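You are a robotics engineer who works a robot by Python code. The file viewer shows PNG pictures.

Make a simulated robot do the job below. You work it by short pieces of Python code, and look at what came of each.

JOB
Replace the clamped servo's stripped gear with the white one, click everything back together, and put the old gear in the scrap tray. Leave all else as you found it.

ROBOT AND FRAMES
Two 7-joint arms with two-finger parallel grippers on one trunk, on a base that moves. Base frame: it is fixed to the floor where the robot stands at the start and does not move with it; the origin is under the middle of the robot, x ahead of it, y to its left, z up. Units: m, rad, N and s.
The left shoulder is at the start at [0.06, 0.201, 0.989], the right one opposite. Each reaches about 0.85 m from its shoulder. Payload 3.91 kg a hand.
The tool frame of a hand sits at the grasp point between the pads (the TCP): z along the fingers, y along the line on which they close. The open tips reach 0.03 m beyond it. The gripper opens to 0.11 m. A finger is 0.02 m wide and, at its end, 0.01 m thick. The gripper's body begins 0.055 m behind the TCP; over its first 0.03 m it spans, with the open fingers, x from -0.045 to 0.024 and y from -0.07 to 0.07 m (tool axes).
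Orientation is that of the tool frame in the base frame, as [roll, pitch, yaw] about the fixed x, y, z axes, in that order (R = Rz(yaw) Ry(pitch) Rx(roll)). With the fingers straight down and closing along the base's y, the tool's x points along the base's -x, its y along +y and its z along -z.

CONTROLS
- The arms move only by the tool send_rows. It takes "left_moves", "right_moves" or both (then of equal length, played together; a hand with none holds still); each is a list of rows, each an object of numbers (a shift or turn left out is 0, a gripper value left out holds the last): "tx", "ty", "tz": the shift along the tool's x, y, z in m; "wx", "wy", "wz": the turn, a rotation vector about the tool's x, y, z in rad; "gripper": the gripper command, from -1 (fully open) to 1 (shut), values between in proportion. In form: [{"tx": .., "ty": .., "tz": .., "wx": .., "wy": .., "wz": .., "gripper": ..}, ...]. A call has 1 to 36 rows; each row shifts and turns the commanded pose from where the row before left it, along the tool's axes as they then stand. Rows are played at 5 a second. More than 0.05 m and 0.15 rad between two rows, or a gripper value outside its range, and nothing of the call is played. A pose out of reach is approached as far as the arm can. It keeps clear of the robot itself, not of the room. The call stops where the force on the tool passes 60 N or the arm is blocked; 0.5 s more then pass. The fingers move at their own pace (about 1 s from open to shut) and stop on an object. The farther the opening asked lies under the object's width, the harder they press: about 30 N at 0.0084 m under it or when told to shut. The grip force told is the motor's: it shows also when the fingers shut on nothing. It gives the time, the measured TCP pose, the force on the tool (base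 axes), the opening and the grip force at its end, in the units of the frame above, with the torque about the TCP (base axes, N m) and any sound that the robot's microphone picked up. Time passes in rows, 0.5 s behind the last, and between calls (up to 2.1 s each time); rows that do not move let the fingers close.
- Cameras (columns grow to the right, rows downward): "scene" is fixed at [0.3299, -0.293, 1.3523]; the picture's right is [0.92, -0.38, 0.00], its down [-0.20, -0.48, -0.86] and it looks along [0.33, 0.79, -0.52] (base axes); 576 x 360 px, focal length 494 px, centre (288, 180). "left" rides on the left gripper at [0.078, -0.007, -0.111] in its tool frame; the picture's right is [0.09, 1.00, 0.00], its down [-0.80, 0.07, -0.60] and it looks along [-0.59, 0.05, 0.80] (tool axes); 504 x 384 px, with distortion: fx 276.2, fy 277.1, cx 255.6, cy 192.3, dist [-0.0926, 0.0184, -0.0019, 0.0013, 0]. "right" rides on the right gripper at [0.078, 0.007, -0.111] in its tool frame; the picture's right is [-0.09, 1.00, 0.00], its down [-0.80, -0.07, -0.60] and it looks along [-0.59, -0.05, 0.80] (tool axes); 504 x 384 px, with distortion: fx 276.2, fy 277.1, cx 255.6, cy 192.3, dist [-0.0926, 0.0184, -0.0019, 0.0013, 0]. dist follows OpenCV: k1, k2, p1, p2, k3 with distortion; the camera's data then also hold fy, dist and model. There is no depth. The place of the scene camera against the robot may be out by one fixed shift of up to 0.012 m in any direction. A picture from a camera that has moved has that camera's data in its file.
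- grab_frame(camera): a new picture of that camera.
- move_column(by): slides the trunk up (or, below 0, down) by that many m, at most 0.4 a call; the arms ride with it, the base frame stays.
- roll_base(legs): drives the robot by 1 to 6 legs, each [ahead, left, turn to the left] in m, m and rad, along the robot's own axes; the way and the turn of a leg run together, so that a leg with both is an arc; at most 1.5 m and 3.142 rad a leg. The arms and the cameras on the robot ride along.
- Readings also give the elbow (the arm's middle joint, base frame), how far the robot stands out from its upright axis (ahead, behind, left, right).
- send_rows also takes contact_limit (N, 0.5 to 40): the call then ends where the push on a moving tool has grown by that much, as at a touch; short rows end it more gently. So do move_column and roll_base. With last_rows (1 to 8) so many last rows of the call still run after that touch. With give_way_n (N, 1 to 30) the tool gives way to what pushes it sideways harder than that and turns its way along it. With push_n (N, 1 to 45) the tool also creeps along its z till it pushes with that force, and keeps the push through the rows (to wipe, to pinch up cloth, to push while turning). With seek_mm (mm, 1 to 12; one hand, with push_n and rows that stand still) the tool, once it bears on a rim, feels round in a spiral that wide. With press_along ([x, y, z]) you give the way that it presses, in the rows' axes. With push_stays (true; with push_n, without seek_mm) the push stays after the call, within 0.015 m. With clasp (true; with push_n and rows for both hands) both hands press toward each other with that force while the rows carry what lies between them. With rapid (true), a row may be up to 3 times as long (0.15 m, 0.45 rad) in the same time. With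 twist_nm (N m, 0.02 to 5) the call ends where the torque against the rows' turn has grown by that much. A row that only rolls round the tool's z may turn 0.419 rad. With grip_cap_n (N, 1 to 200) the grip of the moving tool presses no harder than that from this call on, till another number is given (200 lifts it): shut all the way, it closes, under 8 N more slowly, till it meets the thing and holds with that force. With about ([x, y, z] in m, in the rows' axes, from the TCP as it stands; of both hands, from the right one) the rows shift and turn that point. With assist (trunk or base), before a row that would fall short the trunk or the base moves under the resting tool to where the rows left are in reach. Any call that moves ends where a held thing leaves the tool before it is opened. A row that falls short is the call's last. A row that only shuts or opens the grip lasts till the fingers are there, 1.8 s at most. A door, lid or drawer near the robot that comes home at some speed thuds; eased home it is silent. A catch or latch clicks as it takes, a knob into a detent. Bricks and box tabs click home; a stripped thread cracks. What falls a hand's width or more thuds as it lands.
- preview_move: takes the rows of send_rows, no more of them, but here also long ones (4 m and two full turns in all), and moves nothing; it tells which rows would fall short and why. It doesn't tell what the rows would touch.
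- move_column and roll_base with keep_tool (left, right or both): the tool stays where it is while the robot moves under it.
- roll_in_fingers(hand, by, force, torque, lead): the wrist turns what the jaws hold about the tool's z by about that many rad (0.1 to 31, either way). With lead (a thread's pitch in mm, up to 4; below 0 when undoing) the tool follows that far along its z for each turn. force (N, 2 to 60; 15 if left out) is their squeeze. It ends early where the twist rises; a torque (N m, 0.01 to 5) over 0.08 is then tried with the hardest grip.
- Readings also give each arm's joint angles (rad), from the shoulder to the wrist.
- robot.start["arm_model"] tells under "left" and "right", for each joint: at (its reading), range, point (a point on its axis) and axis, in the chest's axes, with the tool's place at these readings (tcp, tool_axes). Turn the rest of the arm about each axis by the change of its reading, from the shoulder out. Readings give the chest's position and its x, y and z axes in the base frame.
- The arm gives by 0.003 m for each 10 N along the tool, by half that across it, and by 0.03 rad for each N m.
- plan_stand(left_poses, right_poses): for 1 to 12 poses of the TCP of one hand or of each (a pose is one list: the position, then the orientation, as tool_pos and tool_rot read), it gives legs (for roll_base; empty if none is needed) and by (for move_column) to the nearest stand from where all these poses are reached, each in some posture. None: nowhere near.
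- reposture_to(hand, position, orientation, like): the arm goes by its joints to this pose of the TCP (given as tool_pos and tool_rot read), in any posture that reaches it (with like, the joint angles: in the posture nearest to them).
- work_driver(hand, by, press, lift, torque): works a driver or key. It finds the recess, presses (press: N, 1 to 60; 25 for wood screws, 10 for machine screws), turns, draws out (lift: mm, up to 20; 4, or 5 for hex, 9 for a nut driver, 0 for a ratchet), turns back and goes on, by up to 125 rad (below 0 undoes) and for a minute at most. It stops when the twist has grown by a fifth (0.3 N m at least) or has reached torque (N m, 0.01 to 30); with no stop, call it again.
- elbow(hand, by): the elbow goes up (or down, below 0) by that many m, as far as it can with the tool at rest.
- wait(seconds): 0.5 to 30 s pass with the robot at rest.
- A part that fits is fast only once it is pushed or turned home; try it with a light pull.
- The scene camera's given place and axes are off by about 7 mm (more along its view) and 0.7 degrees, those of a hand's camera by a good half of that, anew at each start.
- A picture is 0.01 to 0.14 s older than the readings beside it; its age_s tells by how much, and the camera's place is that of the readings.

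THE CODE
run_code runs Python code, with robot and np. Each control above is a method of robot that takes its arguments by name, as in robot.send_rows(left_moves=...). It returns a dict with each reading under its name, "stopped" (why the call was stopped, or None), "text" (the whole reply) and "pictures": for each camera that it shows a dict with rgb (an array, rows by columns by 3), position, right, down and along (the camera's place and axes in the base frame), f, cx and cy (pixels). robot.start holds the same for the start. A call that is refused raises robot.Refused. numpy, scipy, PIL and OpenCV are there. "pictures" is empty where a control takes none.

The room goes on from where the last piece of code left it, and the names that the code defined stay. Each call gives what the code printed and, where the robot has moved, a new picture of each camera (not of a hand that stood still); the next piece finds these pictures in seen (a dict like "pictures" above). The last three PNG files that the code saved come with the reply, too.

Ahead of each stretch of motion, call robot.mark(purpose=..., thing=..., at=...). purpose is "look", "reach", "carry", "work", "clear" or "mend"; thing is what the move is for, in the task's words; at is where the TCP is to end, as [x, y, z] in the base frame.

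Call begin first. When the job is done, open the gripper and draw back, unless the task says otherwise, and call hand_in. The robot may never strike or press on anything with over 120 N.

Request:
begin()

```text
The code runs in /workdir/runs/start0.
time: 0.0
left_tool_pos: [0.3582, 0.4204, 0.981]
left_tool_rot: [-3.139, -0.003, 3.141]
left_force: [0.6, 0.3, 0.0]
left_moment: [0.0, -0.01, 0.01]
left_finger_gap: 0.1099
left_grasp_force: 0.2
left_joint angles: [0.298, 0.072, -0.143, 1.745, -0.33, 1.19, -0.337]
left_elbow: [0.0821, 0.3222, 1.3029]
right_tool_pos: [0.3069, 0.0468, 1.0135]
right_tool_rot: [-3.138, -0.001, 3.141]
right_force: [-0.2, -0.2, -0.8]
right_moment: [0.02, 0.01, -0.02]
right_finger_gap: 0.1098
right_grasp_force: 0.1
right_joint angles: [-0.737, 0.429, 0.216, 1.752, -0.305, 1.274, 1.082]
right_elbow: [0.1624, -0.2172, 1.3079]
trunk travel left (down, up): [-0.433, 0.157]
robot x, y, heading: [0.0021, -0.0011, 0.0]
stands out: [0.406, 0.287, 0.491, 0.298]
chest position: [0.0012, 0.0, 0.9892]
chest axes: [[1.0, 0.0, -0.0012], [0.0, 1.0, -0.0009], [0.0012, 0.0009, 1.0]]
at 0 s; pictures: scene, right, left
```

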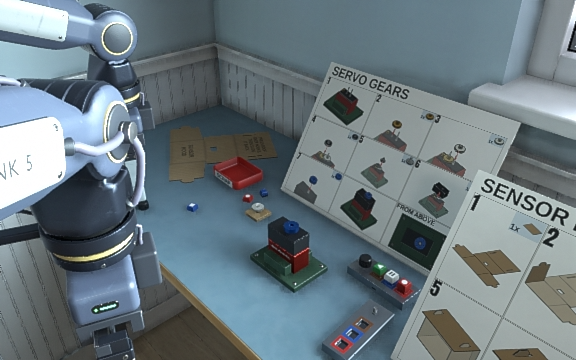

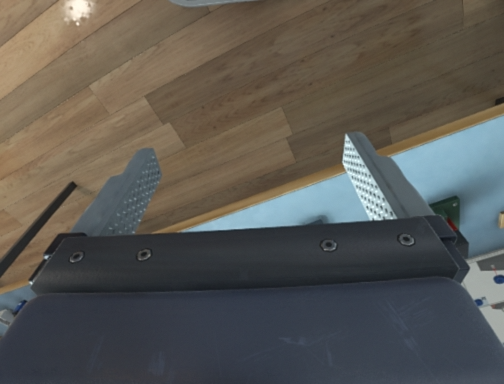

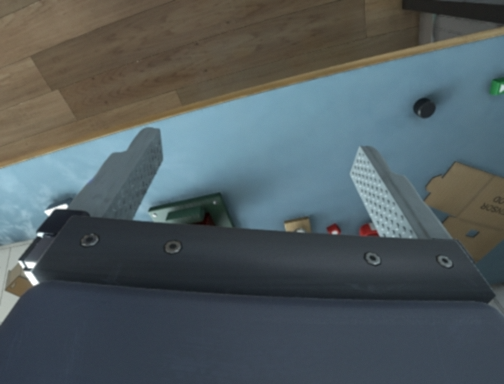

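```python
from PIL import Image
import cv2
print(robot.start.keys())
P=robot.start['pictures']
for k,v in P.items():
    print(k,{a:(b if a!='rgb' else b.shape) for a,b in v.items()})
print(robot.start['arm_model'])
def save(img,name,box=None,s=4):
    im=Image.fromarray(np.asarray(img).clip(0,255).astype(np.uint8))
    if box: im=im.crop(box)
    im=im.resize((int(im.width*s),int(im.height*s)),Image.BICUBIC)
    im.save(name)
fr=[robot.grab_frame(camera='scene') for i in range(8)]
print(fr[0].keys(), fr[0]['text'])
sc=np.mean([f['pictures']['scene']['rgb'] for f in fr],0)
save(sc,'a.png',(275,55,525,285),5)
save(sc,'b.png',(160,120,360,310),6)
save(sc,'c.png',None,2.5)
```

```text
dict_keys(['stopped', 'text', 'time', 'left_tool_pos', 'left_tool_rot', 'left_force', 'left_moment', 'left_finger_gap', 'left_grasp_force', 'left_joint angles', 'left_elbow', 'right_tool_pos', 'right_tool_rot', 'right_force', 'right_moment', 'right_finger_gap', 'right_grasp_force', 'right_joint angles', 'right_elbow', 'trunk travel left (down, up)', 'robot x, y, heading', 'stands out', 'chest position', 'chest axes', 'pictures', 'arm_model'])
scene {'position': array([ 0.3299, -0.293 ,  1.3523]), 'right': array([ 0.9244, -0.3814,  0.    ]), 'down': array([-0.1975, -0.4788, -0.8554]), 'along': array([ 0.3262,  0.7908, -0.5179]), 'f': 494.5, 'cx': 288.0, 'cy': 180.0, 'age_s': 0.099, 'rgb': (360, 576, 3)}
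right {'position': array([0.2274, 0.0541, 1.1263]), 'right': array([ 0.0885,  0.9961, -0.0015]), 'down': array([ 0.802 , -0.0704,  0.5932]), 'along': array([ 0.5907, -0.0537, -0.8051]), 'f': 276.2, 'cx': 255.6, 'cy': 192.3, 'fy': 277.1, 'dist': array([-0.0926,  0.0184, -0.0019,  0.0013,  0.    ]), 'model': 'radial', 'age_s': 0.118, 'rgb': (384, 504, 3)}
left {'position': array([0.2793, 0.4137, 1.0925]), 'right': array([-8.87e-02,  9.96e-01,  1.00e-04]), 'down': array([0.8019, 0.0713, 0.5932]), 'along': array([ 0.5908,  0.0527, -0.8051]), 'f': 276.2, 'cx': 255.6, 'cy': 192.3, 'fy': 277.1, 'dist': array([-0.0926,  0.0184, -0.0019,  0.0013,  0.    ]), 'model': 'radial', 'age_s': 0.111, 'rgb': (384, 504, 3)}
{'left': {'at': [0.29845, 0.07138, -0.14242, 1.74568, -0.32952, 1.19049, -0.3372], 'range': [[-2.25147, 2.25147], [-1.46608, 2.05949], [-2.56563, 2.56563], [0.03491, 2.6529], [-2.86234, 2.86234], [-2.00713, 2.00713], [-3.00197, 3.00197]], 'point': [[0.059, 0.1454, -0.1508], [0.0588, 0.2005, 0.0005], [0.0656, 0.2371, 0.0948], [0.0815, 0.3224, 0.3149], [0.169, 0.3532, 0.278], [0.355, 0.4184, 0.1996], [0.3551, 0.4185, 0.1296]], 'axis': [[-0.0011, 0.342, 0.9397], [-0.2937, 0.8981, -0.3272], [-0.067, -0.3609, -0.9302], [-0.426, 0.8534, -0.3003], [-0.8768, -0.3077, 0.3696], [-0.3309, 0.9437, 0.0004], [-0.0015, -0.0009, 1.0]], 'slides': [False, False, False, False, False, False, False], 'tcp': [0.3553, 0.4186, -0.0054], 'tool_axes': [[-1.0, -0.0001, -0.0015], [-0.0001, 1.0, 0.001], [0.0015, 0.0009, -1.0]]}, 'right': {'at': [-0.73705, 0.429, 0.21677, 1.75266, -0.30491, 1.27426, 1.08228], 'range': [[-2.25147, 2.25147], [-1.46608, 2.05949], [-2.56563, 2.56563], [0.03491, 2.6529], [-2.86234, 2.86234], [-2.00713, 2.00713], [-3.00197, 3.00197]], 'point': [[0.059, -0.147, -0.151], [0.0588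, -0.2023, 0.0001], [0.0899, -0.2074, 0.0965], [0.1625, -0.2193, 0.3214], [0.2074, -0.1349, 0.2923], [0.3027, 0.0443, 0.2306], [0.3028, 0.0444, 0.1606]], 'axis': [[0.0011, 0.3438, -0.9391], [-0.6724, 0.6953, 0.2538], [0.3069, -0.0501, 0.9505], [-0.8016, 0.5248, 0.2865], [0.4492, 0.8448, -0.2907], [-0.8831, 0.4692, -0.0009], [0.0015, 0.0009, -1.0]], 'slides': [False, False, False, False, False, False, False], 'tcp': [0.303, 0.0445, 0.0256], 'tool_axes': [[-1.0, -0.0001, -0.0015], [-0.0001, 1.0, 0.0009], [0.0015, 0.0009, -1.0]]}}
dict_keys(['stopped', 'text', 'taken', 'pictures']) taken
at 0 s; pictures: a.png, b.png, c.png
```

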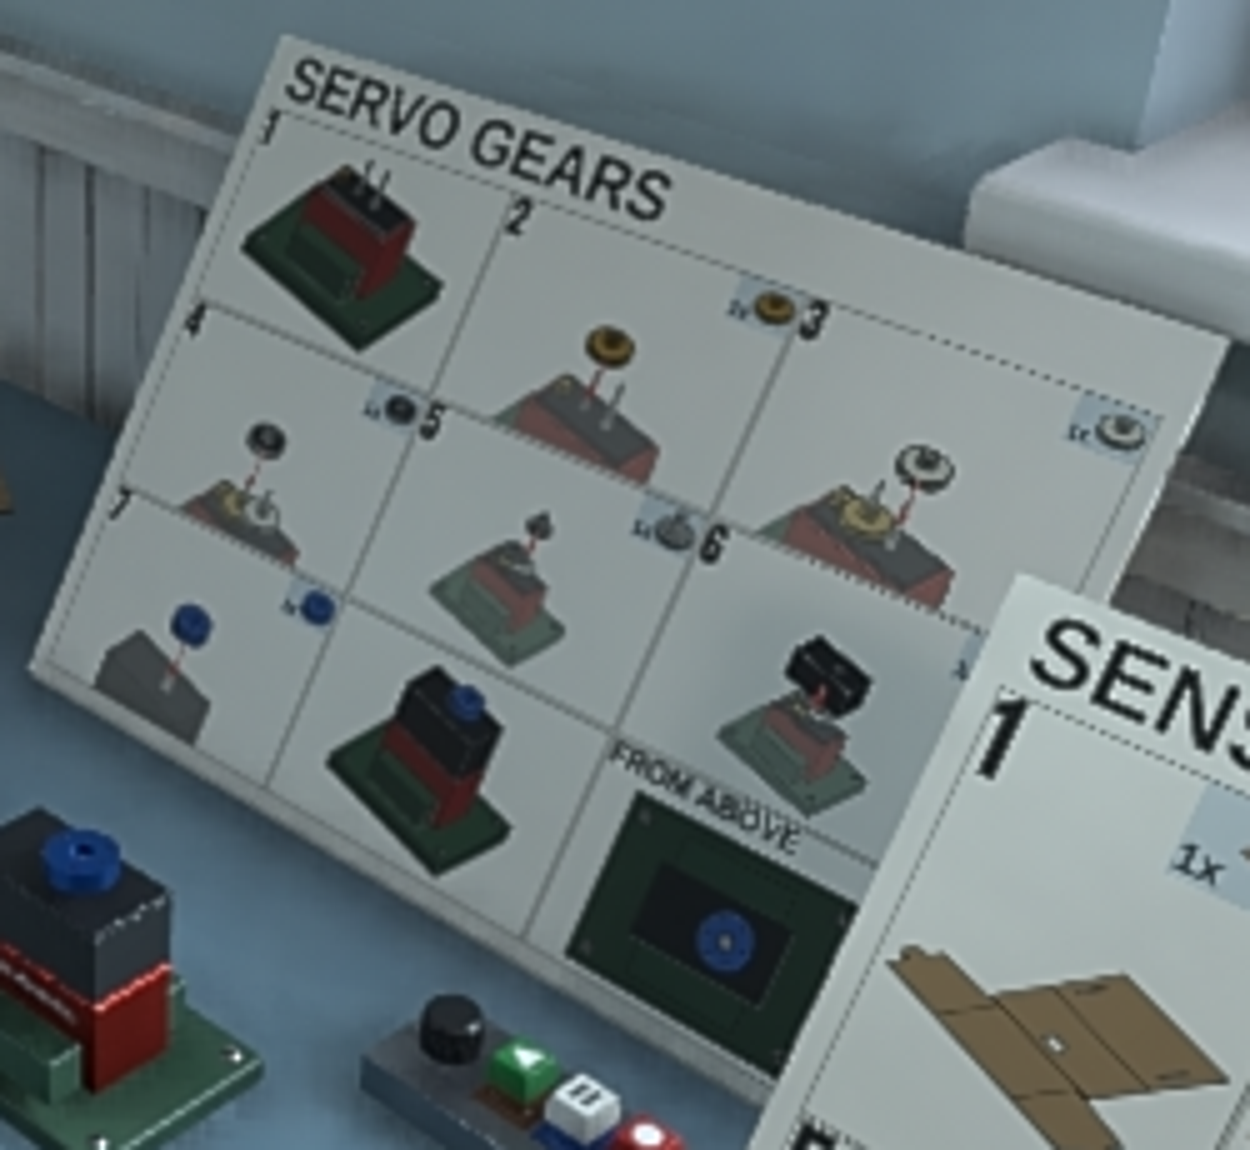

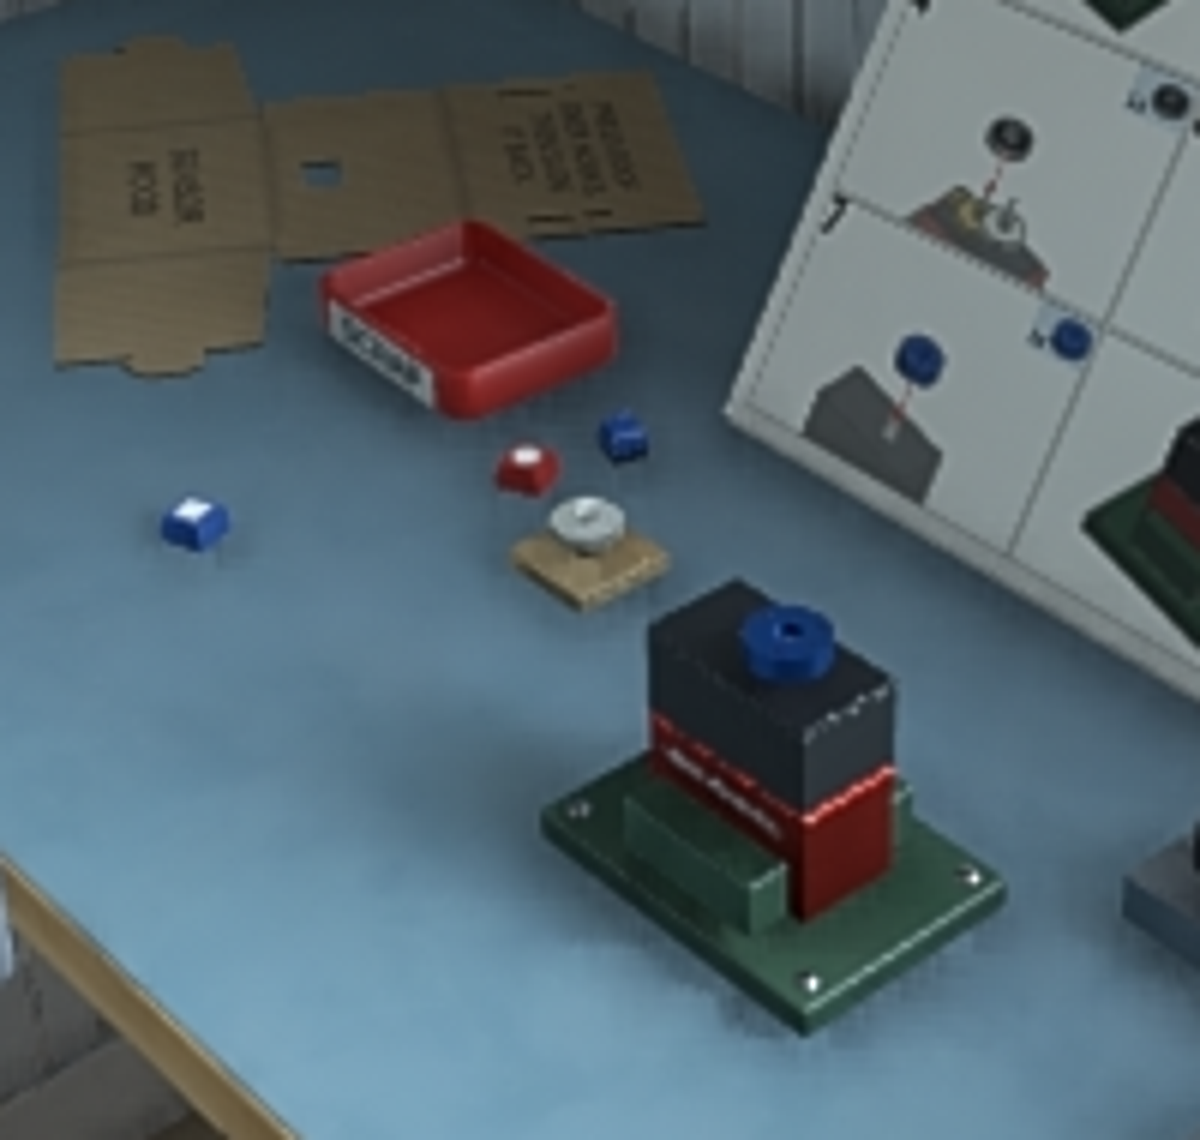

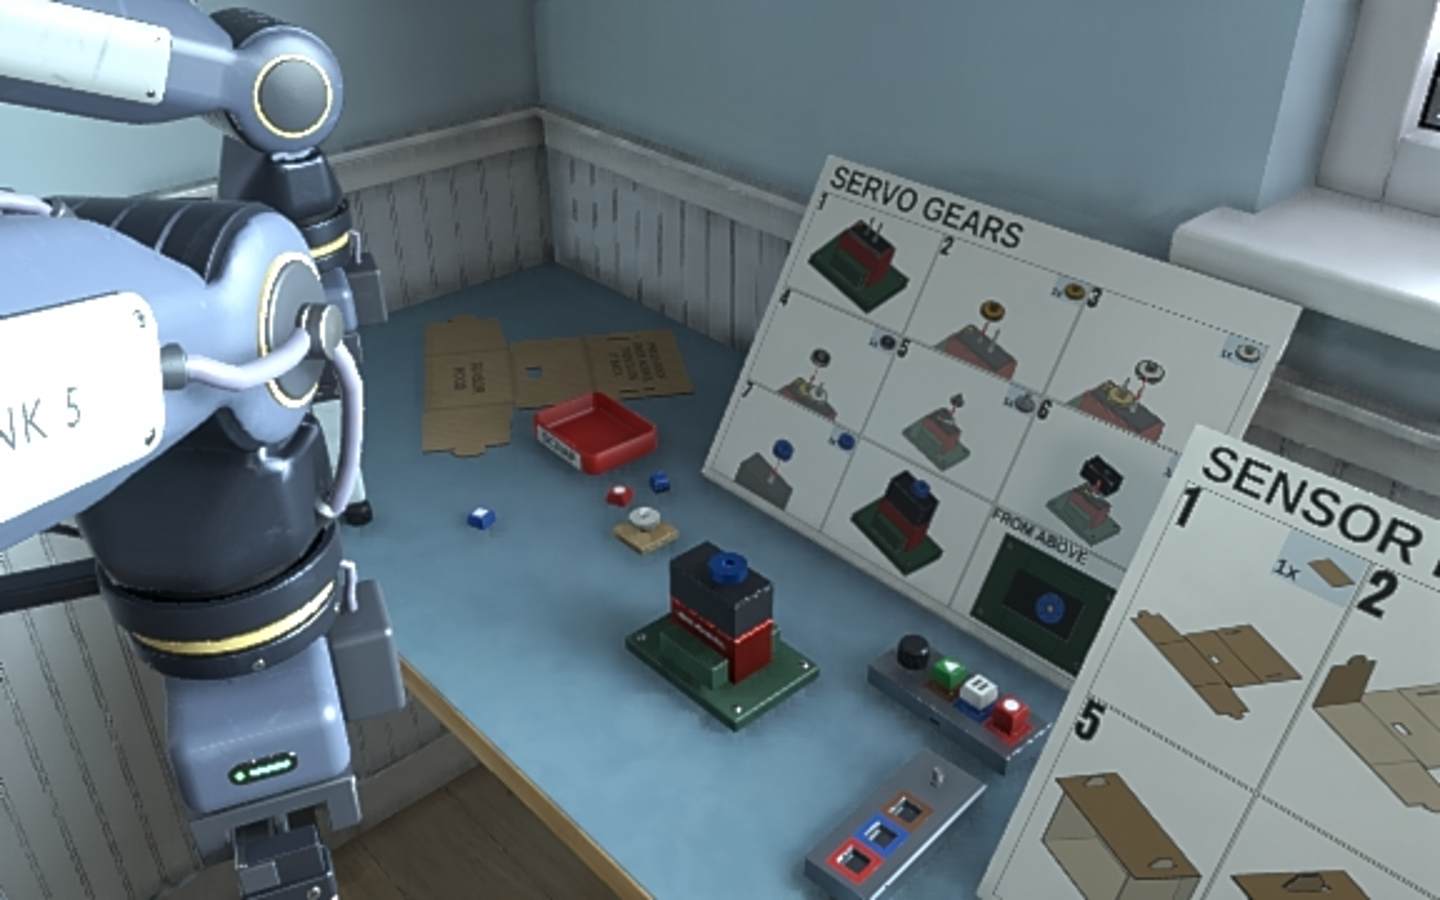

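```python
from scipy.spatial.transform import Rotation as Rot
def grab(cam,n=6):
    fr=[robot.grab_frame(camera=cam)['pictures'][cam] for i in range(n)]
    p=dict(fr[-1]); p['rgb']=np.mean([f['rgb'] for f in fr],0); return p
def axes(p):
    M=np.array([p['right'],p['down'],p['along']],float).T
    u,s,vt=np.linalg.svd(M); return u@vt
def KD(p):
    return np.array([[p['f'],0,p['cx']],[0,p.get('fy',p['f']),p['cy']],[0,0,1.]]), np.array(p.get('dist',np.zeros(5)),float)
def ray(p,uv):
    K,D=KD(p)
    x=cv2.undistortPointsIter(np.array([[uv]],float),K,D,None,None,(3,50,1e-9))[0,0]
    d=axes(p)@np.array([x[0],x[1],1]); return np.array(p['position'],float),d/np.linalg.norm(d)
def onz(p,uv,z):
    o,d=ray(p,uv); return o+d*(z-o[2])/d[2]
def proj(p,X):
    K,D=KD(p); X=np.atleast_2d(X); c=(X-p['position'])@axes(p)
    return cv2.projectPoints(c,np.zeros(3),np.zeros(3),K,D)[0][:,0]
def tri(obs):
    A=np.zeros((3,3));b=np.zeros(3)
    for p,uv in obs:
        o,d=ray(p,uv);M=np.eye(3)-np.outer(d,d);A+=M;b+=M@o
    X=np.linalg.solve(A,b); return X,[np.round(proj(p,X)[0]-uv,1) for p,uv in obs]
from PIL import ImageDraw
def zoom(p,name,box,s=6,marks=None,gain=1.0,gamma=1.0,grid=10,lines=None):
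    img=p['rgb'] if isinstance(p,dict) else p
    a=(255*(np.asarray(img,float)*gain/255).clip(0,1)**gamma).astype(np.uint8)
    im=Image.fromarray(a).crop(box); im=im.resize((int(im.width*s),int(im.height*s)),Image.BICUBIC)
    d=ImageDraw.Draw(im)
    T=lambda u,v:((u-box[0]+.5)*s,(v-box[1]+.5)*s)
    if grid:
        for u in range((box[0]//grid+1)*grid,box[2],grid):
            x=T(u,0)[0]; d.line([(x,0),(x,7)],fill='yellow'); d.text((x+2,6),str(u),fill='yellow')
        for v in range((box[1]//grid+1)*grid,box[3],grid):
            y=T(0,v)[1]; d.line([(0,y),(7,y)],fill='yellow'); d.text((9,y-5),str(v),fill='yellow')
    if marks is not None:
        for u,v in marks:
            x,y=T(u,v); d.ellipse([x-1.5,y-1.5,x+1.5,y+1.5],fill='magenta')
    if lines is not None:
        for L in lines: d.line([T(*q) for q in L],fill='lime',width=1)
    im.save(name)
np.set_printoptions(precision=4,suppress=True)
S0=grab('scene',16);L0=grab('left');R0=grab('right')
src=np.float32([[331.5,62],[520.5,123],[452,283],[280.5,188]])
# bottom right corner is hidden; approximate
H=cv2.getPerspectiveTransform(src,np.float32([[0,0],[1500,0],[1500,1150],[0,1150]]))
w=cv2.warpPerspective(S0['rgb'].astype(np.float32),H,(1500,1150),flags=cv2.INTER_CUBIC)
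save(w*1.4,'a.png',None,1)
zoom(L0,'b.png',(0,60,504,260),3,grid=20)
zoom(S0,'c.png',(235,190,345,300),10)
```

```text
at 0 s; pictures: a.png, b.png, c.png
```

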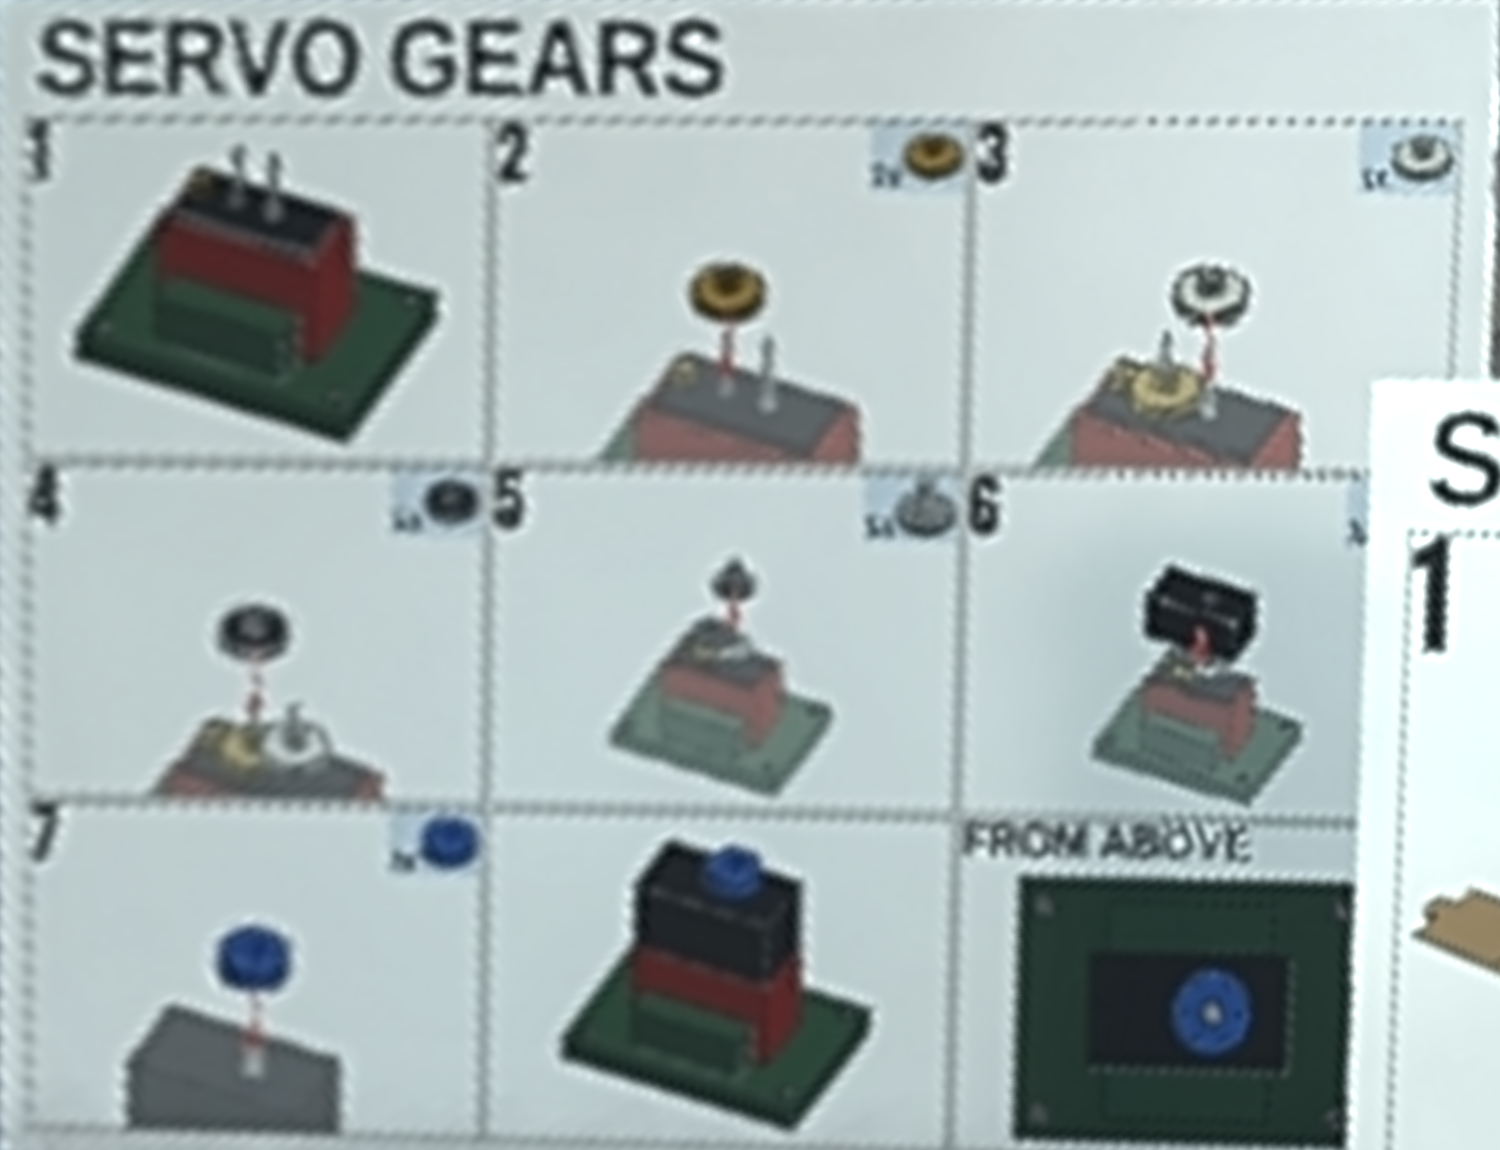

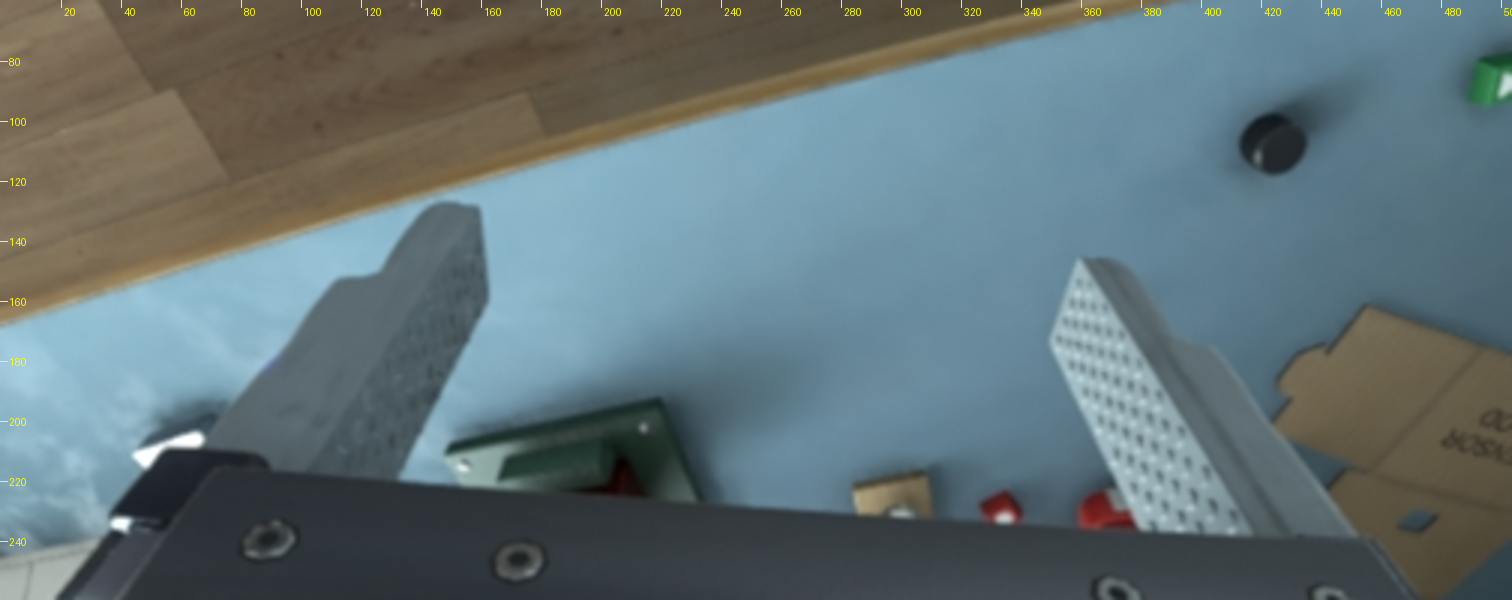

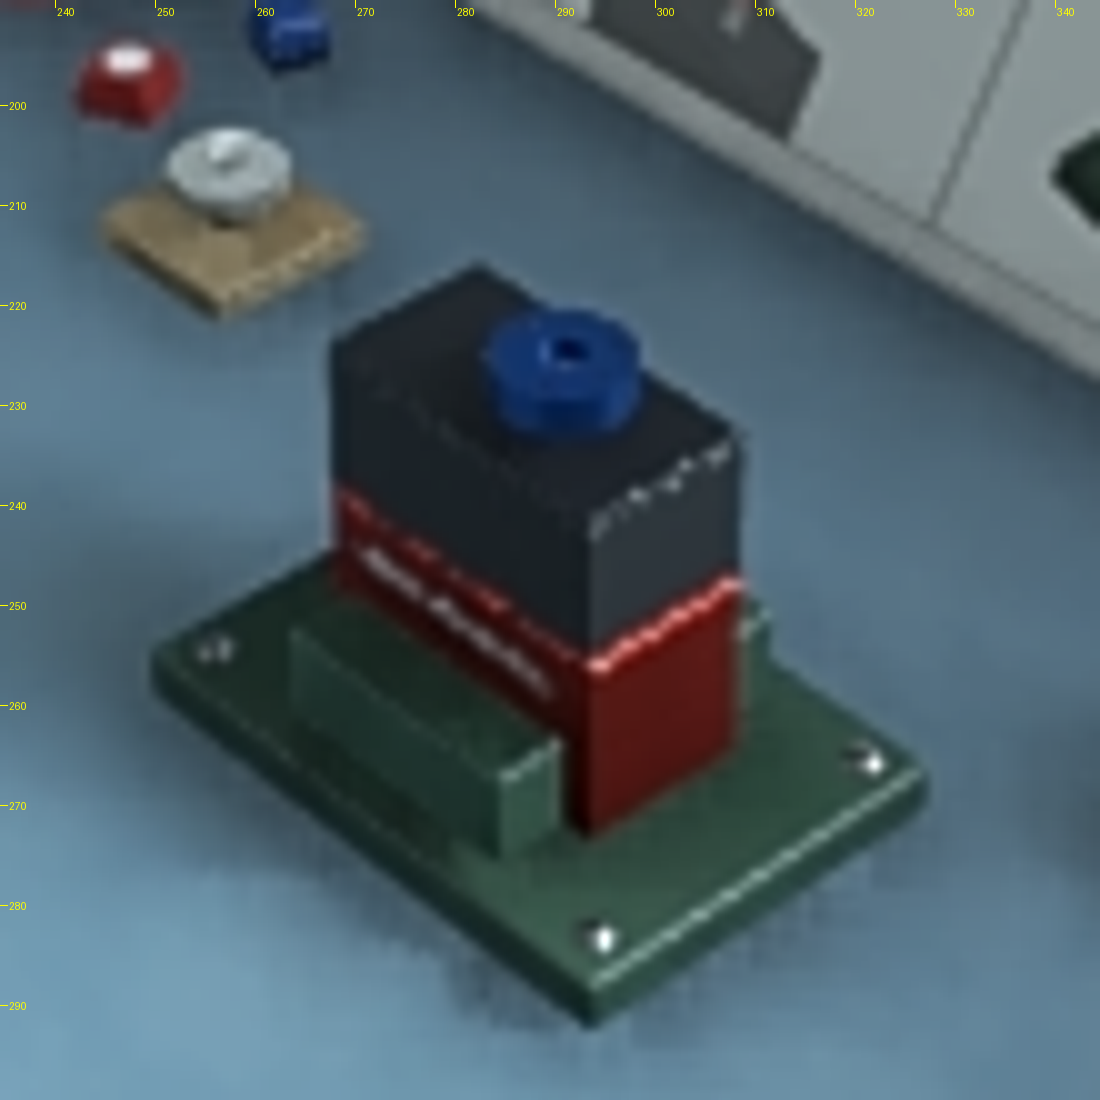

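```python
for n,a,b in [('screw1',(255.8,254.2),(214,202)),('screw2',(294.3,283),(154,214.5)),('plate corner',(249.5,255),(220,193)),('red',(247,195.3),(334,232)),('knob',(143,203),(426,109)),('wood',(244.7,211),(308.5,217.5)),('wood2',(256.5,219),(284,221.5)),('hole',(213.5,149),(472,232.7))]:
    print(n,tri([(S0,a),(L0,b)]))
```

```text
screw1 (array([0.541 , 0.3749, 0.7705]), [array([-0.6,  0.8]), array([0.2, 1.1])])
screw2 (array([0.5764, 0.2799, 0.7693]), [array([-0.7,  1. ]), array([0.3, 1.3])])
plate corner (array([0.5304, 0.3834, 0.7639]), [array([-1.2,  1.4]), array([0.4, 2.2])])
red (array([0.5899, 0.5724, 0.7673]), [array([-0.4,  0.7]), array([0.3, 1.1])])
knob (array([0.3766, 0.6392, 0.7606]), [array([-0.8,  0.6]), array([0. , 1.8])])
wood (array([0.5685, 0.5258, 0.7607]), [array([-0.6,  1.1]), array([0.4, 1.6])])
wood2 (array([0.5808, 0.4878, 0.7613]), [array([-0.9,  1.4]), array([0.5, 2. ])])
hole (array([0.5862, 0.838 , 0.7533]), [array([-0.1,  0.4]), array([0.3, 0.5])])
at 0 s; pictures: none, as the robot has not moved
```

```python
ZT=0.755
pl=[onz(S0,u,ZT+0.010) for u in [(249.5,255),(293.5,288),(327,266.5)]]
print(pl,np.linalg.norm(pl[0]-pl[1]),np.linalg.norm(pl[2]-pl[1]),np.degrees(np.arctan2(*(pl[2]-pl[1])[[1,0]])),np.degrees(np.arctan2(*(pl[0]-pl[1])[[1,0]])))
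c=onz(S0,(293.3,273),ZT+.01);c2=onz(S0,(308,264),ZT+.01);print(c,c2,np.linalg.norm(c-c2))
def hz(p,uv,xy):
    o,d=ray(p,uv); t=np.dot(np.array(xy[:2])-o[:2],d[:2])/np.dot(d[:2],d[:2]); return o+t*d
print(hz(S0,(293.5,256),c),hz(S0,(293.5,241.5),c))
zt=hz(S0,(293.5,241.5),c)[2]
cs=[onz(S0,u,zt) for u in [(293.5,241.5),(308.7,233),(282.3,215.7),(267.5,223.5)]]
print(cs,[np.linalg.norm(cs[i]-cs[i-1]) for i in range(4)])
for z in (0.008,0.01,0.012): print(onz(S0,(291,224.5),zt+z))
print('horn dia',np.linalg.norm(onz(S0,(283.2,225),zt+.01)-onz(S0,(298.5,225),zt+.01)))
print('white',onz(S0,(257.3,206),ZT+.018),np.linalg.norm(onz(S0,(251,206),ZT+.018)-onz(S0,(263.7,206),ZT+.018)))
# top-down map
def topmap(p,z,x0,x1,y0,y1,res):
    xs=np.arange(x1,x0,-res);ys=np.arange(y1,y0,-res)
    X,Y=np.meshgrid(xs,ys,indexing='ij')
    uv=proj(p,np.c_[X.ravel(),Y.ravel(),np.full(X.size,z)]).reshape(X.shape+(2,)).astype(np.float32)
    return cv2.remap(p['rgb'].astype(np.float32),uv[...,0],uv[...,1],cv2.INTER_CUBIC)
def savemap(p,name,z,x0,x1,y0,y1,res,step,gain=1,gamma=1):
    m=topmap(p,z,x0,x1,y0,y1,res)
    im=Image.fromarray((255*(m*gain/255).clip(0,1)**gamma).astype(np.uint8));d=ImageDraw.Draw(im,'RGBA')
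    for x in np.arange(np.ceil(x0/step)*step,x1,step):
        r=(x1-x)/res;d.line([(0,r),(im.width,r)],fill=(255,255,0,70));d.text((2,r),'%.3f'%x,fill='yellow')
    for y in np.arange(np.ceil(y0/step)*step,y1,step):
        r=(y1-y)/res;d.line([(r,0),(r,im.height)],fill=(255,255,0,70));d.text((r+2,2),'%.3f'%y,fill='yellow')
    im.save(name)
savemap(S0,'a.png',ZT,0.25,0.95,0.0,1.0,0.0007,0.05)
```

```text
[array([0.5333, 0.3852, 0.765 ]), array([0.5744, 0.2753, 0.765 ]), array([0.6507, 0.3026, 0.765 ])] 0.11726903276275251 0.08099343253757611 19.658861956575212 110.50931426061943
[0.5886 0.3097 0.765 ] [0.6222 0.3216 0.765 ] 0.03561106433095965
[0.5887 0.3097 0.8033] [0.5885 0.3098 0.8347]
[array([0.5885, 0.3098, 0.8347]), array([0.6218, 0.3213, 0.8347]), array([0.599 , 0.3862, 0.8347]), array([0.566 , 0.3741, 0.8347])] [np.float64(0.06818835498468856), np.float64(0.0352056676150861), np.float64(0.06875442734209636), np.float64(0.03512516632734532)]
[0.5989 0.3455 0.8427]
[0.5979 0.343  0.8447]
[0.5968 0.3405 0.8467]
horn dia 0.02636282108492835
white [0.5959 0.5193 0.773 ] 0.026430774865193414
at 0 s; pictures: a.png
```

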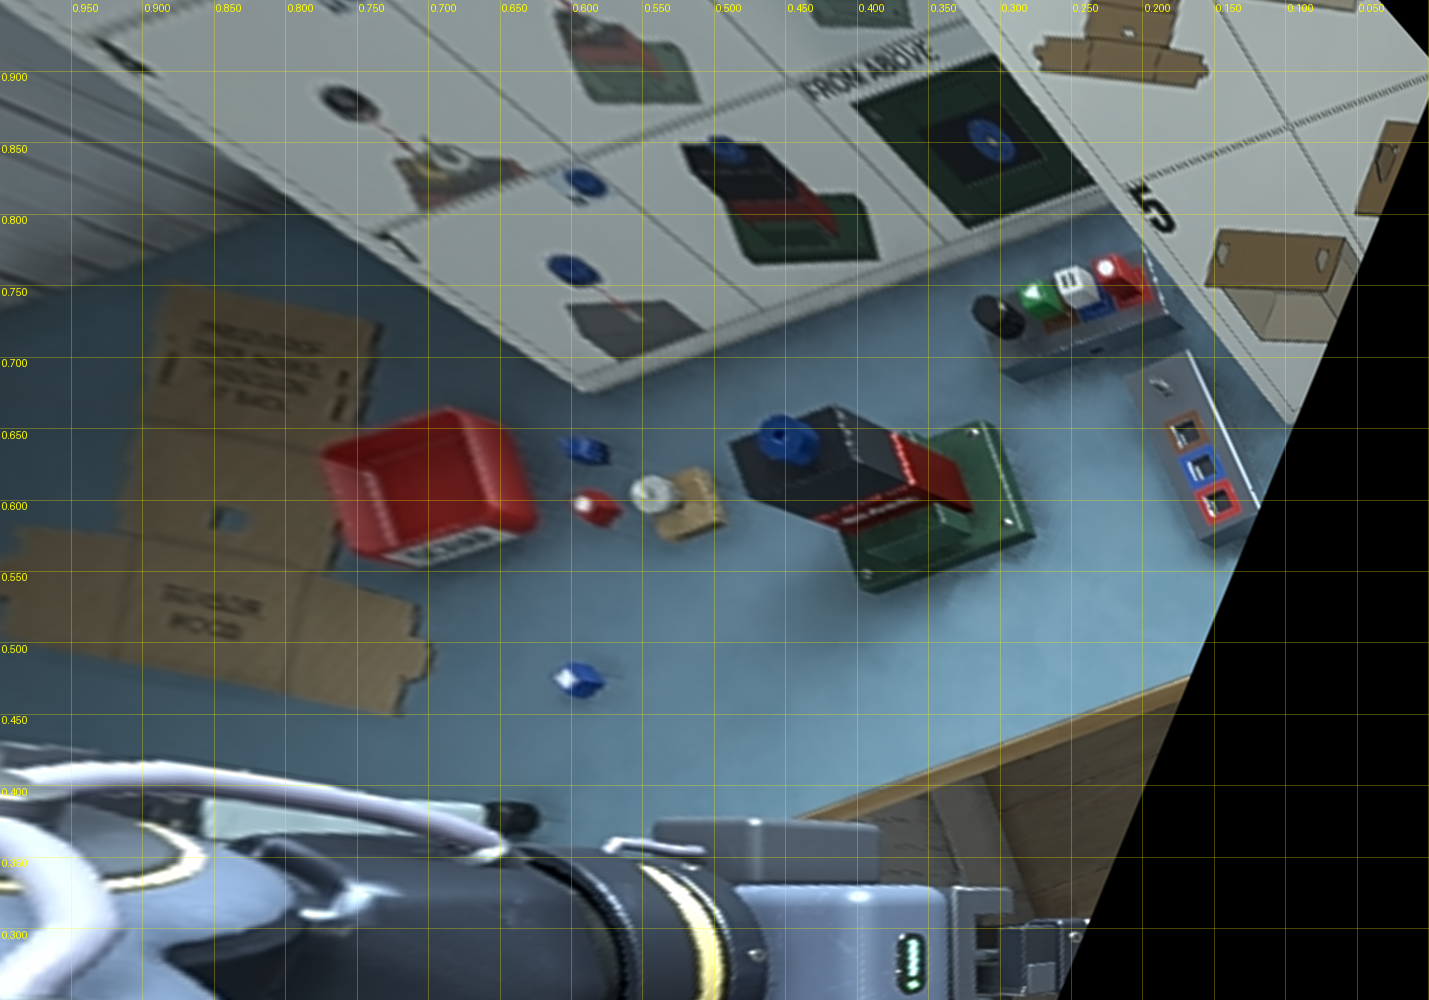

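```python
print([onz(L0,(405,8),z) for z in (0,0.3,0.5)])
print([onz(S0,(20,235),z) for z in (0,0.3,0.5)])
print([onz(S0,u,ZT+0.025) for u in [(214,166),(238,157),(263,171.5),(237,182)]])
TH=np.radians(19.5)
def Rdown(psi): # tool x heading psi
    x=np.array([np.cos(psi),np.sin(psi),0]);z=np.array([0,0,-1.]);return np.c_[x,np.cross(z,x),z]
RW=Rdown(TH+np.pi/2)
e=list(Rot.from_matrix(RW).as_euler('xyz'))
print(e)
r=robot.plan_stand(left_poses=[[0.597,0.34,0.87]+e,[0.597,0.34,0.94]+e,[0.596,0.52,0.80]+e,[0.596,0.52,0.9]+e,[0.60,0.675,0.795]+e,[0.60,0.675,0.86]+e,[0.46,0.42,0.787]+e])
print(r['text'])
zoom(L0,'a.png',(0,0,504,384),2,grid=50,gamma=.7)
zoom(R0,'b.png',(0,0,504,384),2,grid=50,gamma=.7)
```

```text
[array([0.256 , 0.9265, 0.    ]), array([0.2624, 0.7857, 0.3   ]), array([0.2667, 0.6918, 0.5   ])]
[array([-0.1041,  1.7897,  0.    ]), array([-0.0078,  1.3277,  0.3   ]), array([0.0564, 1.0197, 0.5   ])]
[array([0.5542, 0.7055, 0.78  ]), array([0.6195, 0.7263, 0.78  ]), array([0.6516, 0.6376, 0.78  ]), array([0.5825, 0.6161, 0.78  ])]
[np.float64(3.141592653589793), np.float64(0.0), np.float64(1.911135530933791)]
legs: [[0.15, 0.15, 0.0]]
by: 0.0
at 0 s; pictures: scene, a.png, b.png
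```

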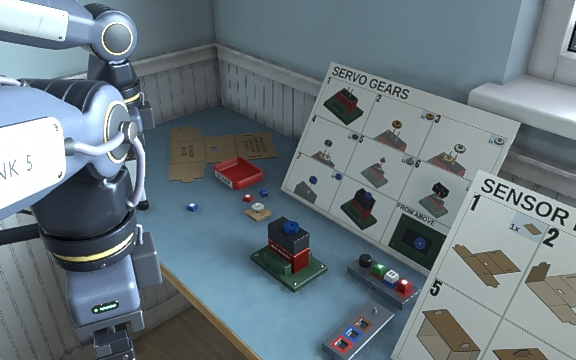

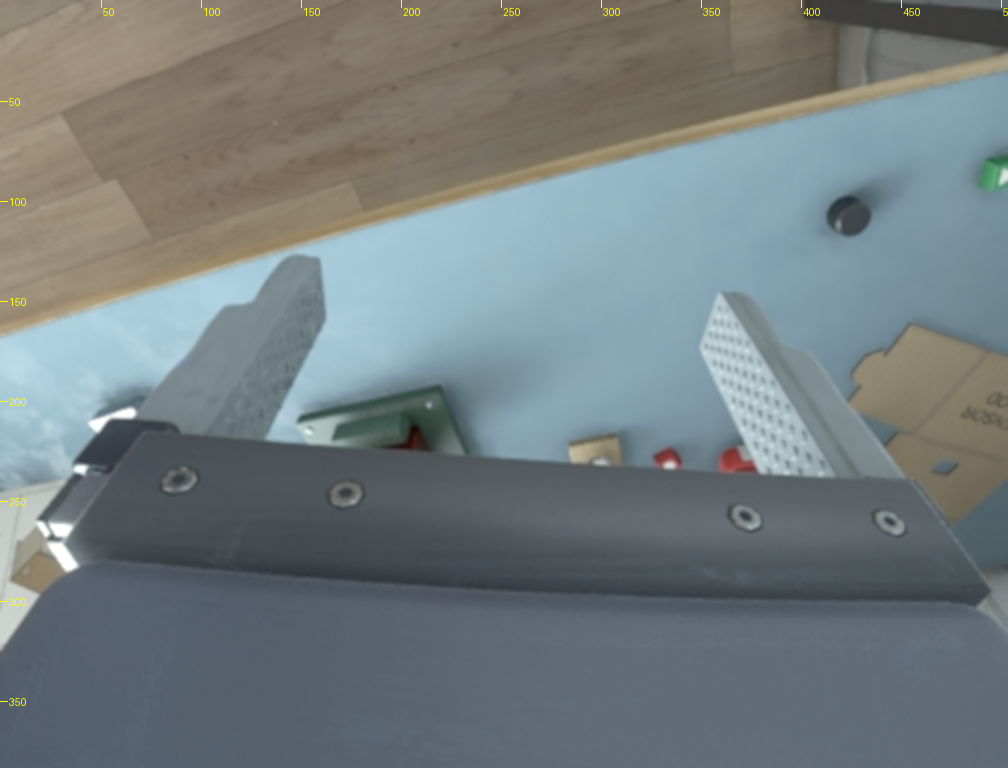

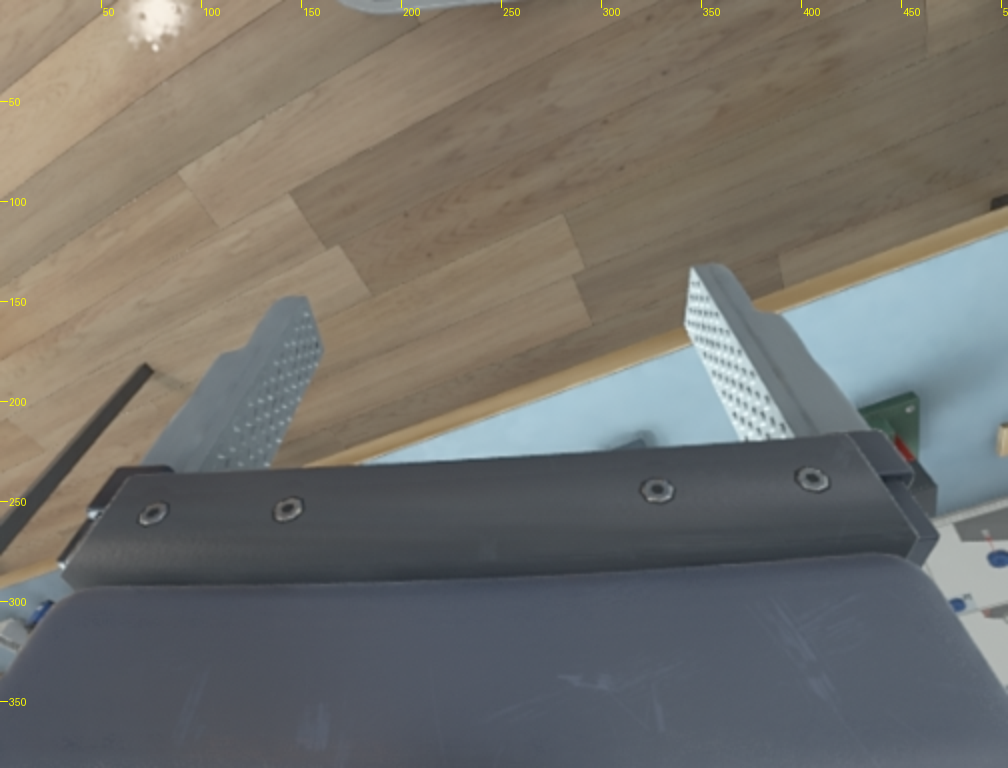

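```python
U=np.array([np.cos(TH),np.sin(TH),0]);V=np.array([-np.sin(TH),np.cos(TH),0]);Z=np.array([0,0,1.])
last=robot.start;LOG=[]
def pose(r=None):
    r=r or last
    return np.array(r['left_tool_pos'],float),Rot.from_euler('xyz',r['left_tool_rot']).as_matrix()
def show(r):
    global last
    last=r;LOG.append({k:v for k,v in r.items() if k!='pictures'})
    print('\n'.join(l for l in r['text'].split('\n') if not l.startswith(('right_','stands','trunk','chest axes','left_elbow','robot x'))));print('stopped:',r['stopped'])
robot.mark(purpose='reach',thing="the servo's horn",at=[0.388,0.60,0.981])
show(robot.roll_base(legs=[[0.03,0.18,0]]))
print(last['robot x, y, heading'],last['right_tool_pos'])
```

```text
time: 1.9
left_tool_pos: [0.3882, 0.6, 0.98]
left_tool_rot: [-3.139, -0.003, 3.14]
left_force: [-0.7, 0.4, 0.2]
left_moment: [-0.01, -0.01, 0.02]
left_finger_gap: 0.1099
left_grasp_force: 0.1
left_joint angles: [0.298, 0.073, -0.143, 1.744, -0.328, 1.192, -0.339]
chest position: [0.0306, 0.1815, 0.9876]
stopped: None
[0.03, 0.1791, 0.0] [0.3354, 0.2273, 1.0121]
at 2 s; pictures: scene, right, left
```

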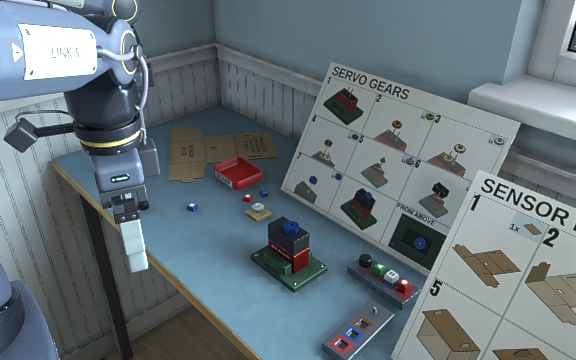

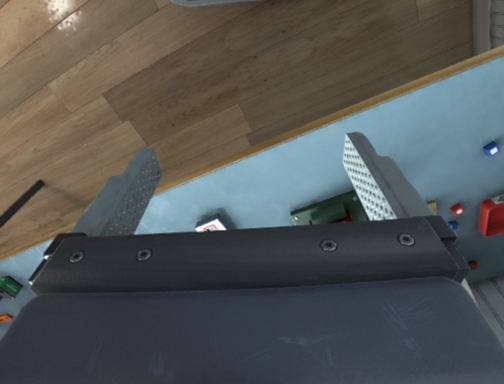

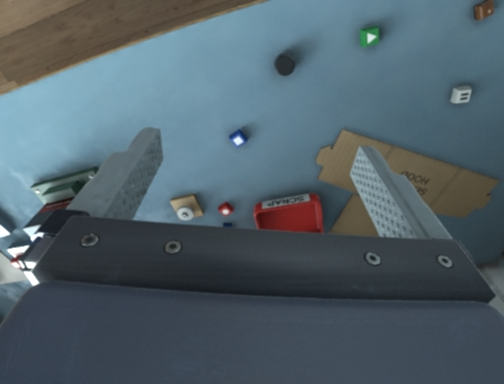

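```python
from scipy.spatial.transform import Slerp
PICS={}
def snap(name,n=6):
    p=grab('left',n); p['tp'],p['tR']=pose(); p['gap']=last['left_finger_gap']; p['q']=np.array(last['left_joint angles']); PICS[name]=p; return p
L1=snap('L1')
def G(gap): return float(np.clip(1-gap/0.055,-1,1))
def mkrows(poses,p0,R0):
    rows=[]
    for p,R,g in poses:
        d=R0.T@(p-p0);w=Rot.from_matrix(R0.T@R).as_rotvec()
        row=dict(tx=float(d[0]),ty=float(d[1]),tz=float(d[2]),wx=float(w[0]),wy=float(w[1]),wz=float(w[2]))
        if g is not None: row['gripper']=float(g)
        rows.append(row);p0,R0=p,R
    return rows
def curve(pts,rad):
    pts=[np.array(p,float) for p in pts];out=[pts[0]]
    for i in range(1,len(pts)-1):
        a,b,c=pts[i-1:i+2];la,lc=np.linalg.norm(a-b),np.linalg.norm(c-b)
        ra=min(rad,la*(0.5 if i>1 else 1));rc=min(rad,lc*(0.5 if i<len(pts)-2 else 1))
        A=b+(a-b)/max(la,1e-9)*ra;C=b+(c-b)/max(lc,1e-9)*rc
        out+=[(1-t)**2*A+2*t*(1-t)*b+t*t*C for t in np.linspace(0,1,12)]
    out.append(pts[-1]);return np.array(out)
def plan(wps,R=None,gap=None,speed=0.13,rad=0.03,n=None,gfrom=0.0,start=None,hold=0):
    p0,R0=start or pose();R=R0 if R is None else R
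    c=curve([p0]+list(wps),rad);s=np.r_[0,np.cumsum(np.linalg.norm(np.diff(c,axis=0),axis=1))]
    ang=Rot.from_matrix(R0.T@R).magnitude()
    n=n or int(np.clip(np.ceil(max(s[-1]/speed*5,s[-1]/0.031,ang/0.09))+1,3,36-hold))
    sl=Slerp([0,1],Rot.from_matrix([R0,R]));ps=[]
    for i in range(1,n+1):
        t=i/n;f=min(1,t*t*(3-2*t))
        p=np.array([np.interp(f*s[-1],s,c[:,k]) for k in range(3)])
        ps.append((p,sl(f).as_matrix(),G(gap) if gap is not None and t>=gfrom else None))
    ps+=[ps[-1]]*hold
    return mkrows(ps,p0,R0)
def go(wps,R=None,gap=None,kw={},**k):
    r=robot.send_rows(left_moves=plan(wps,R,gap,**k),**kw);show(r)
    p,Rm=pose();print('err mm (U,V,Z)',np.round(1000*np.array([U,V,Z])@(p-np.array(wps[-1])),1),'rot',Rot.from_matrix(Rm@(RW if R is None else R).T).as_rotvec())
    return r
W1=np.array([0.565,0.405,0.945])
print(robot.preview_move(left_moves=plan([W1],RW,0.05))['text'])
robot.mark(purpose='reach',thing="the servo's horn",at=[0.597,0.34,0.867])
go([W1],RW,0.05)
L2=snap('L2')
zoom(L2,'a.png',(130,0,504,260),4,grid=20)
```

```text
every row is in reach
time: 6.0
left_tool_pos: [0.5634, 0.4055, 0.9474]
left_tool_rot: [-3.139, -0.001, 1.913]
left_force: [0.3, 1.0, 0.2]
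left_moment: [-0.01, 0.0, 0.0]
left_finger_gap: 0.0502
left_grasp_force: 0.1
left_joint angles: [0.03, 0.586, 0.161, 1.379, -0.461, 1.257, -0.956]
left joints allow a turn about the tool's z of: [2.269, -4.538]
chest position: [0.0307, 0.1807, 0.9882]
stopped: None
err mm (U,V,Z) [-1.3  1.   2.4] rot [0.0001 0.0028 0.0019]
at 6 s; pictures: scene, left, a.png
```

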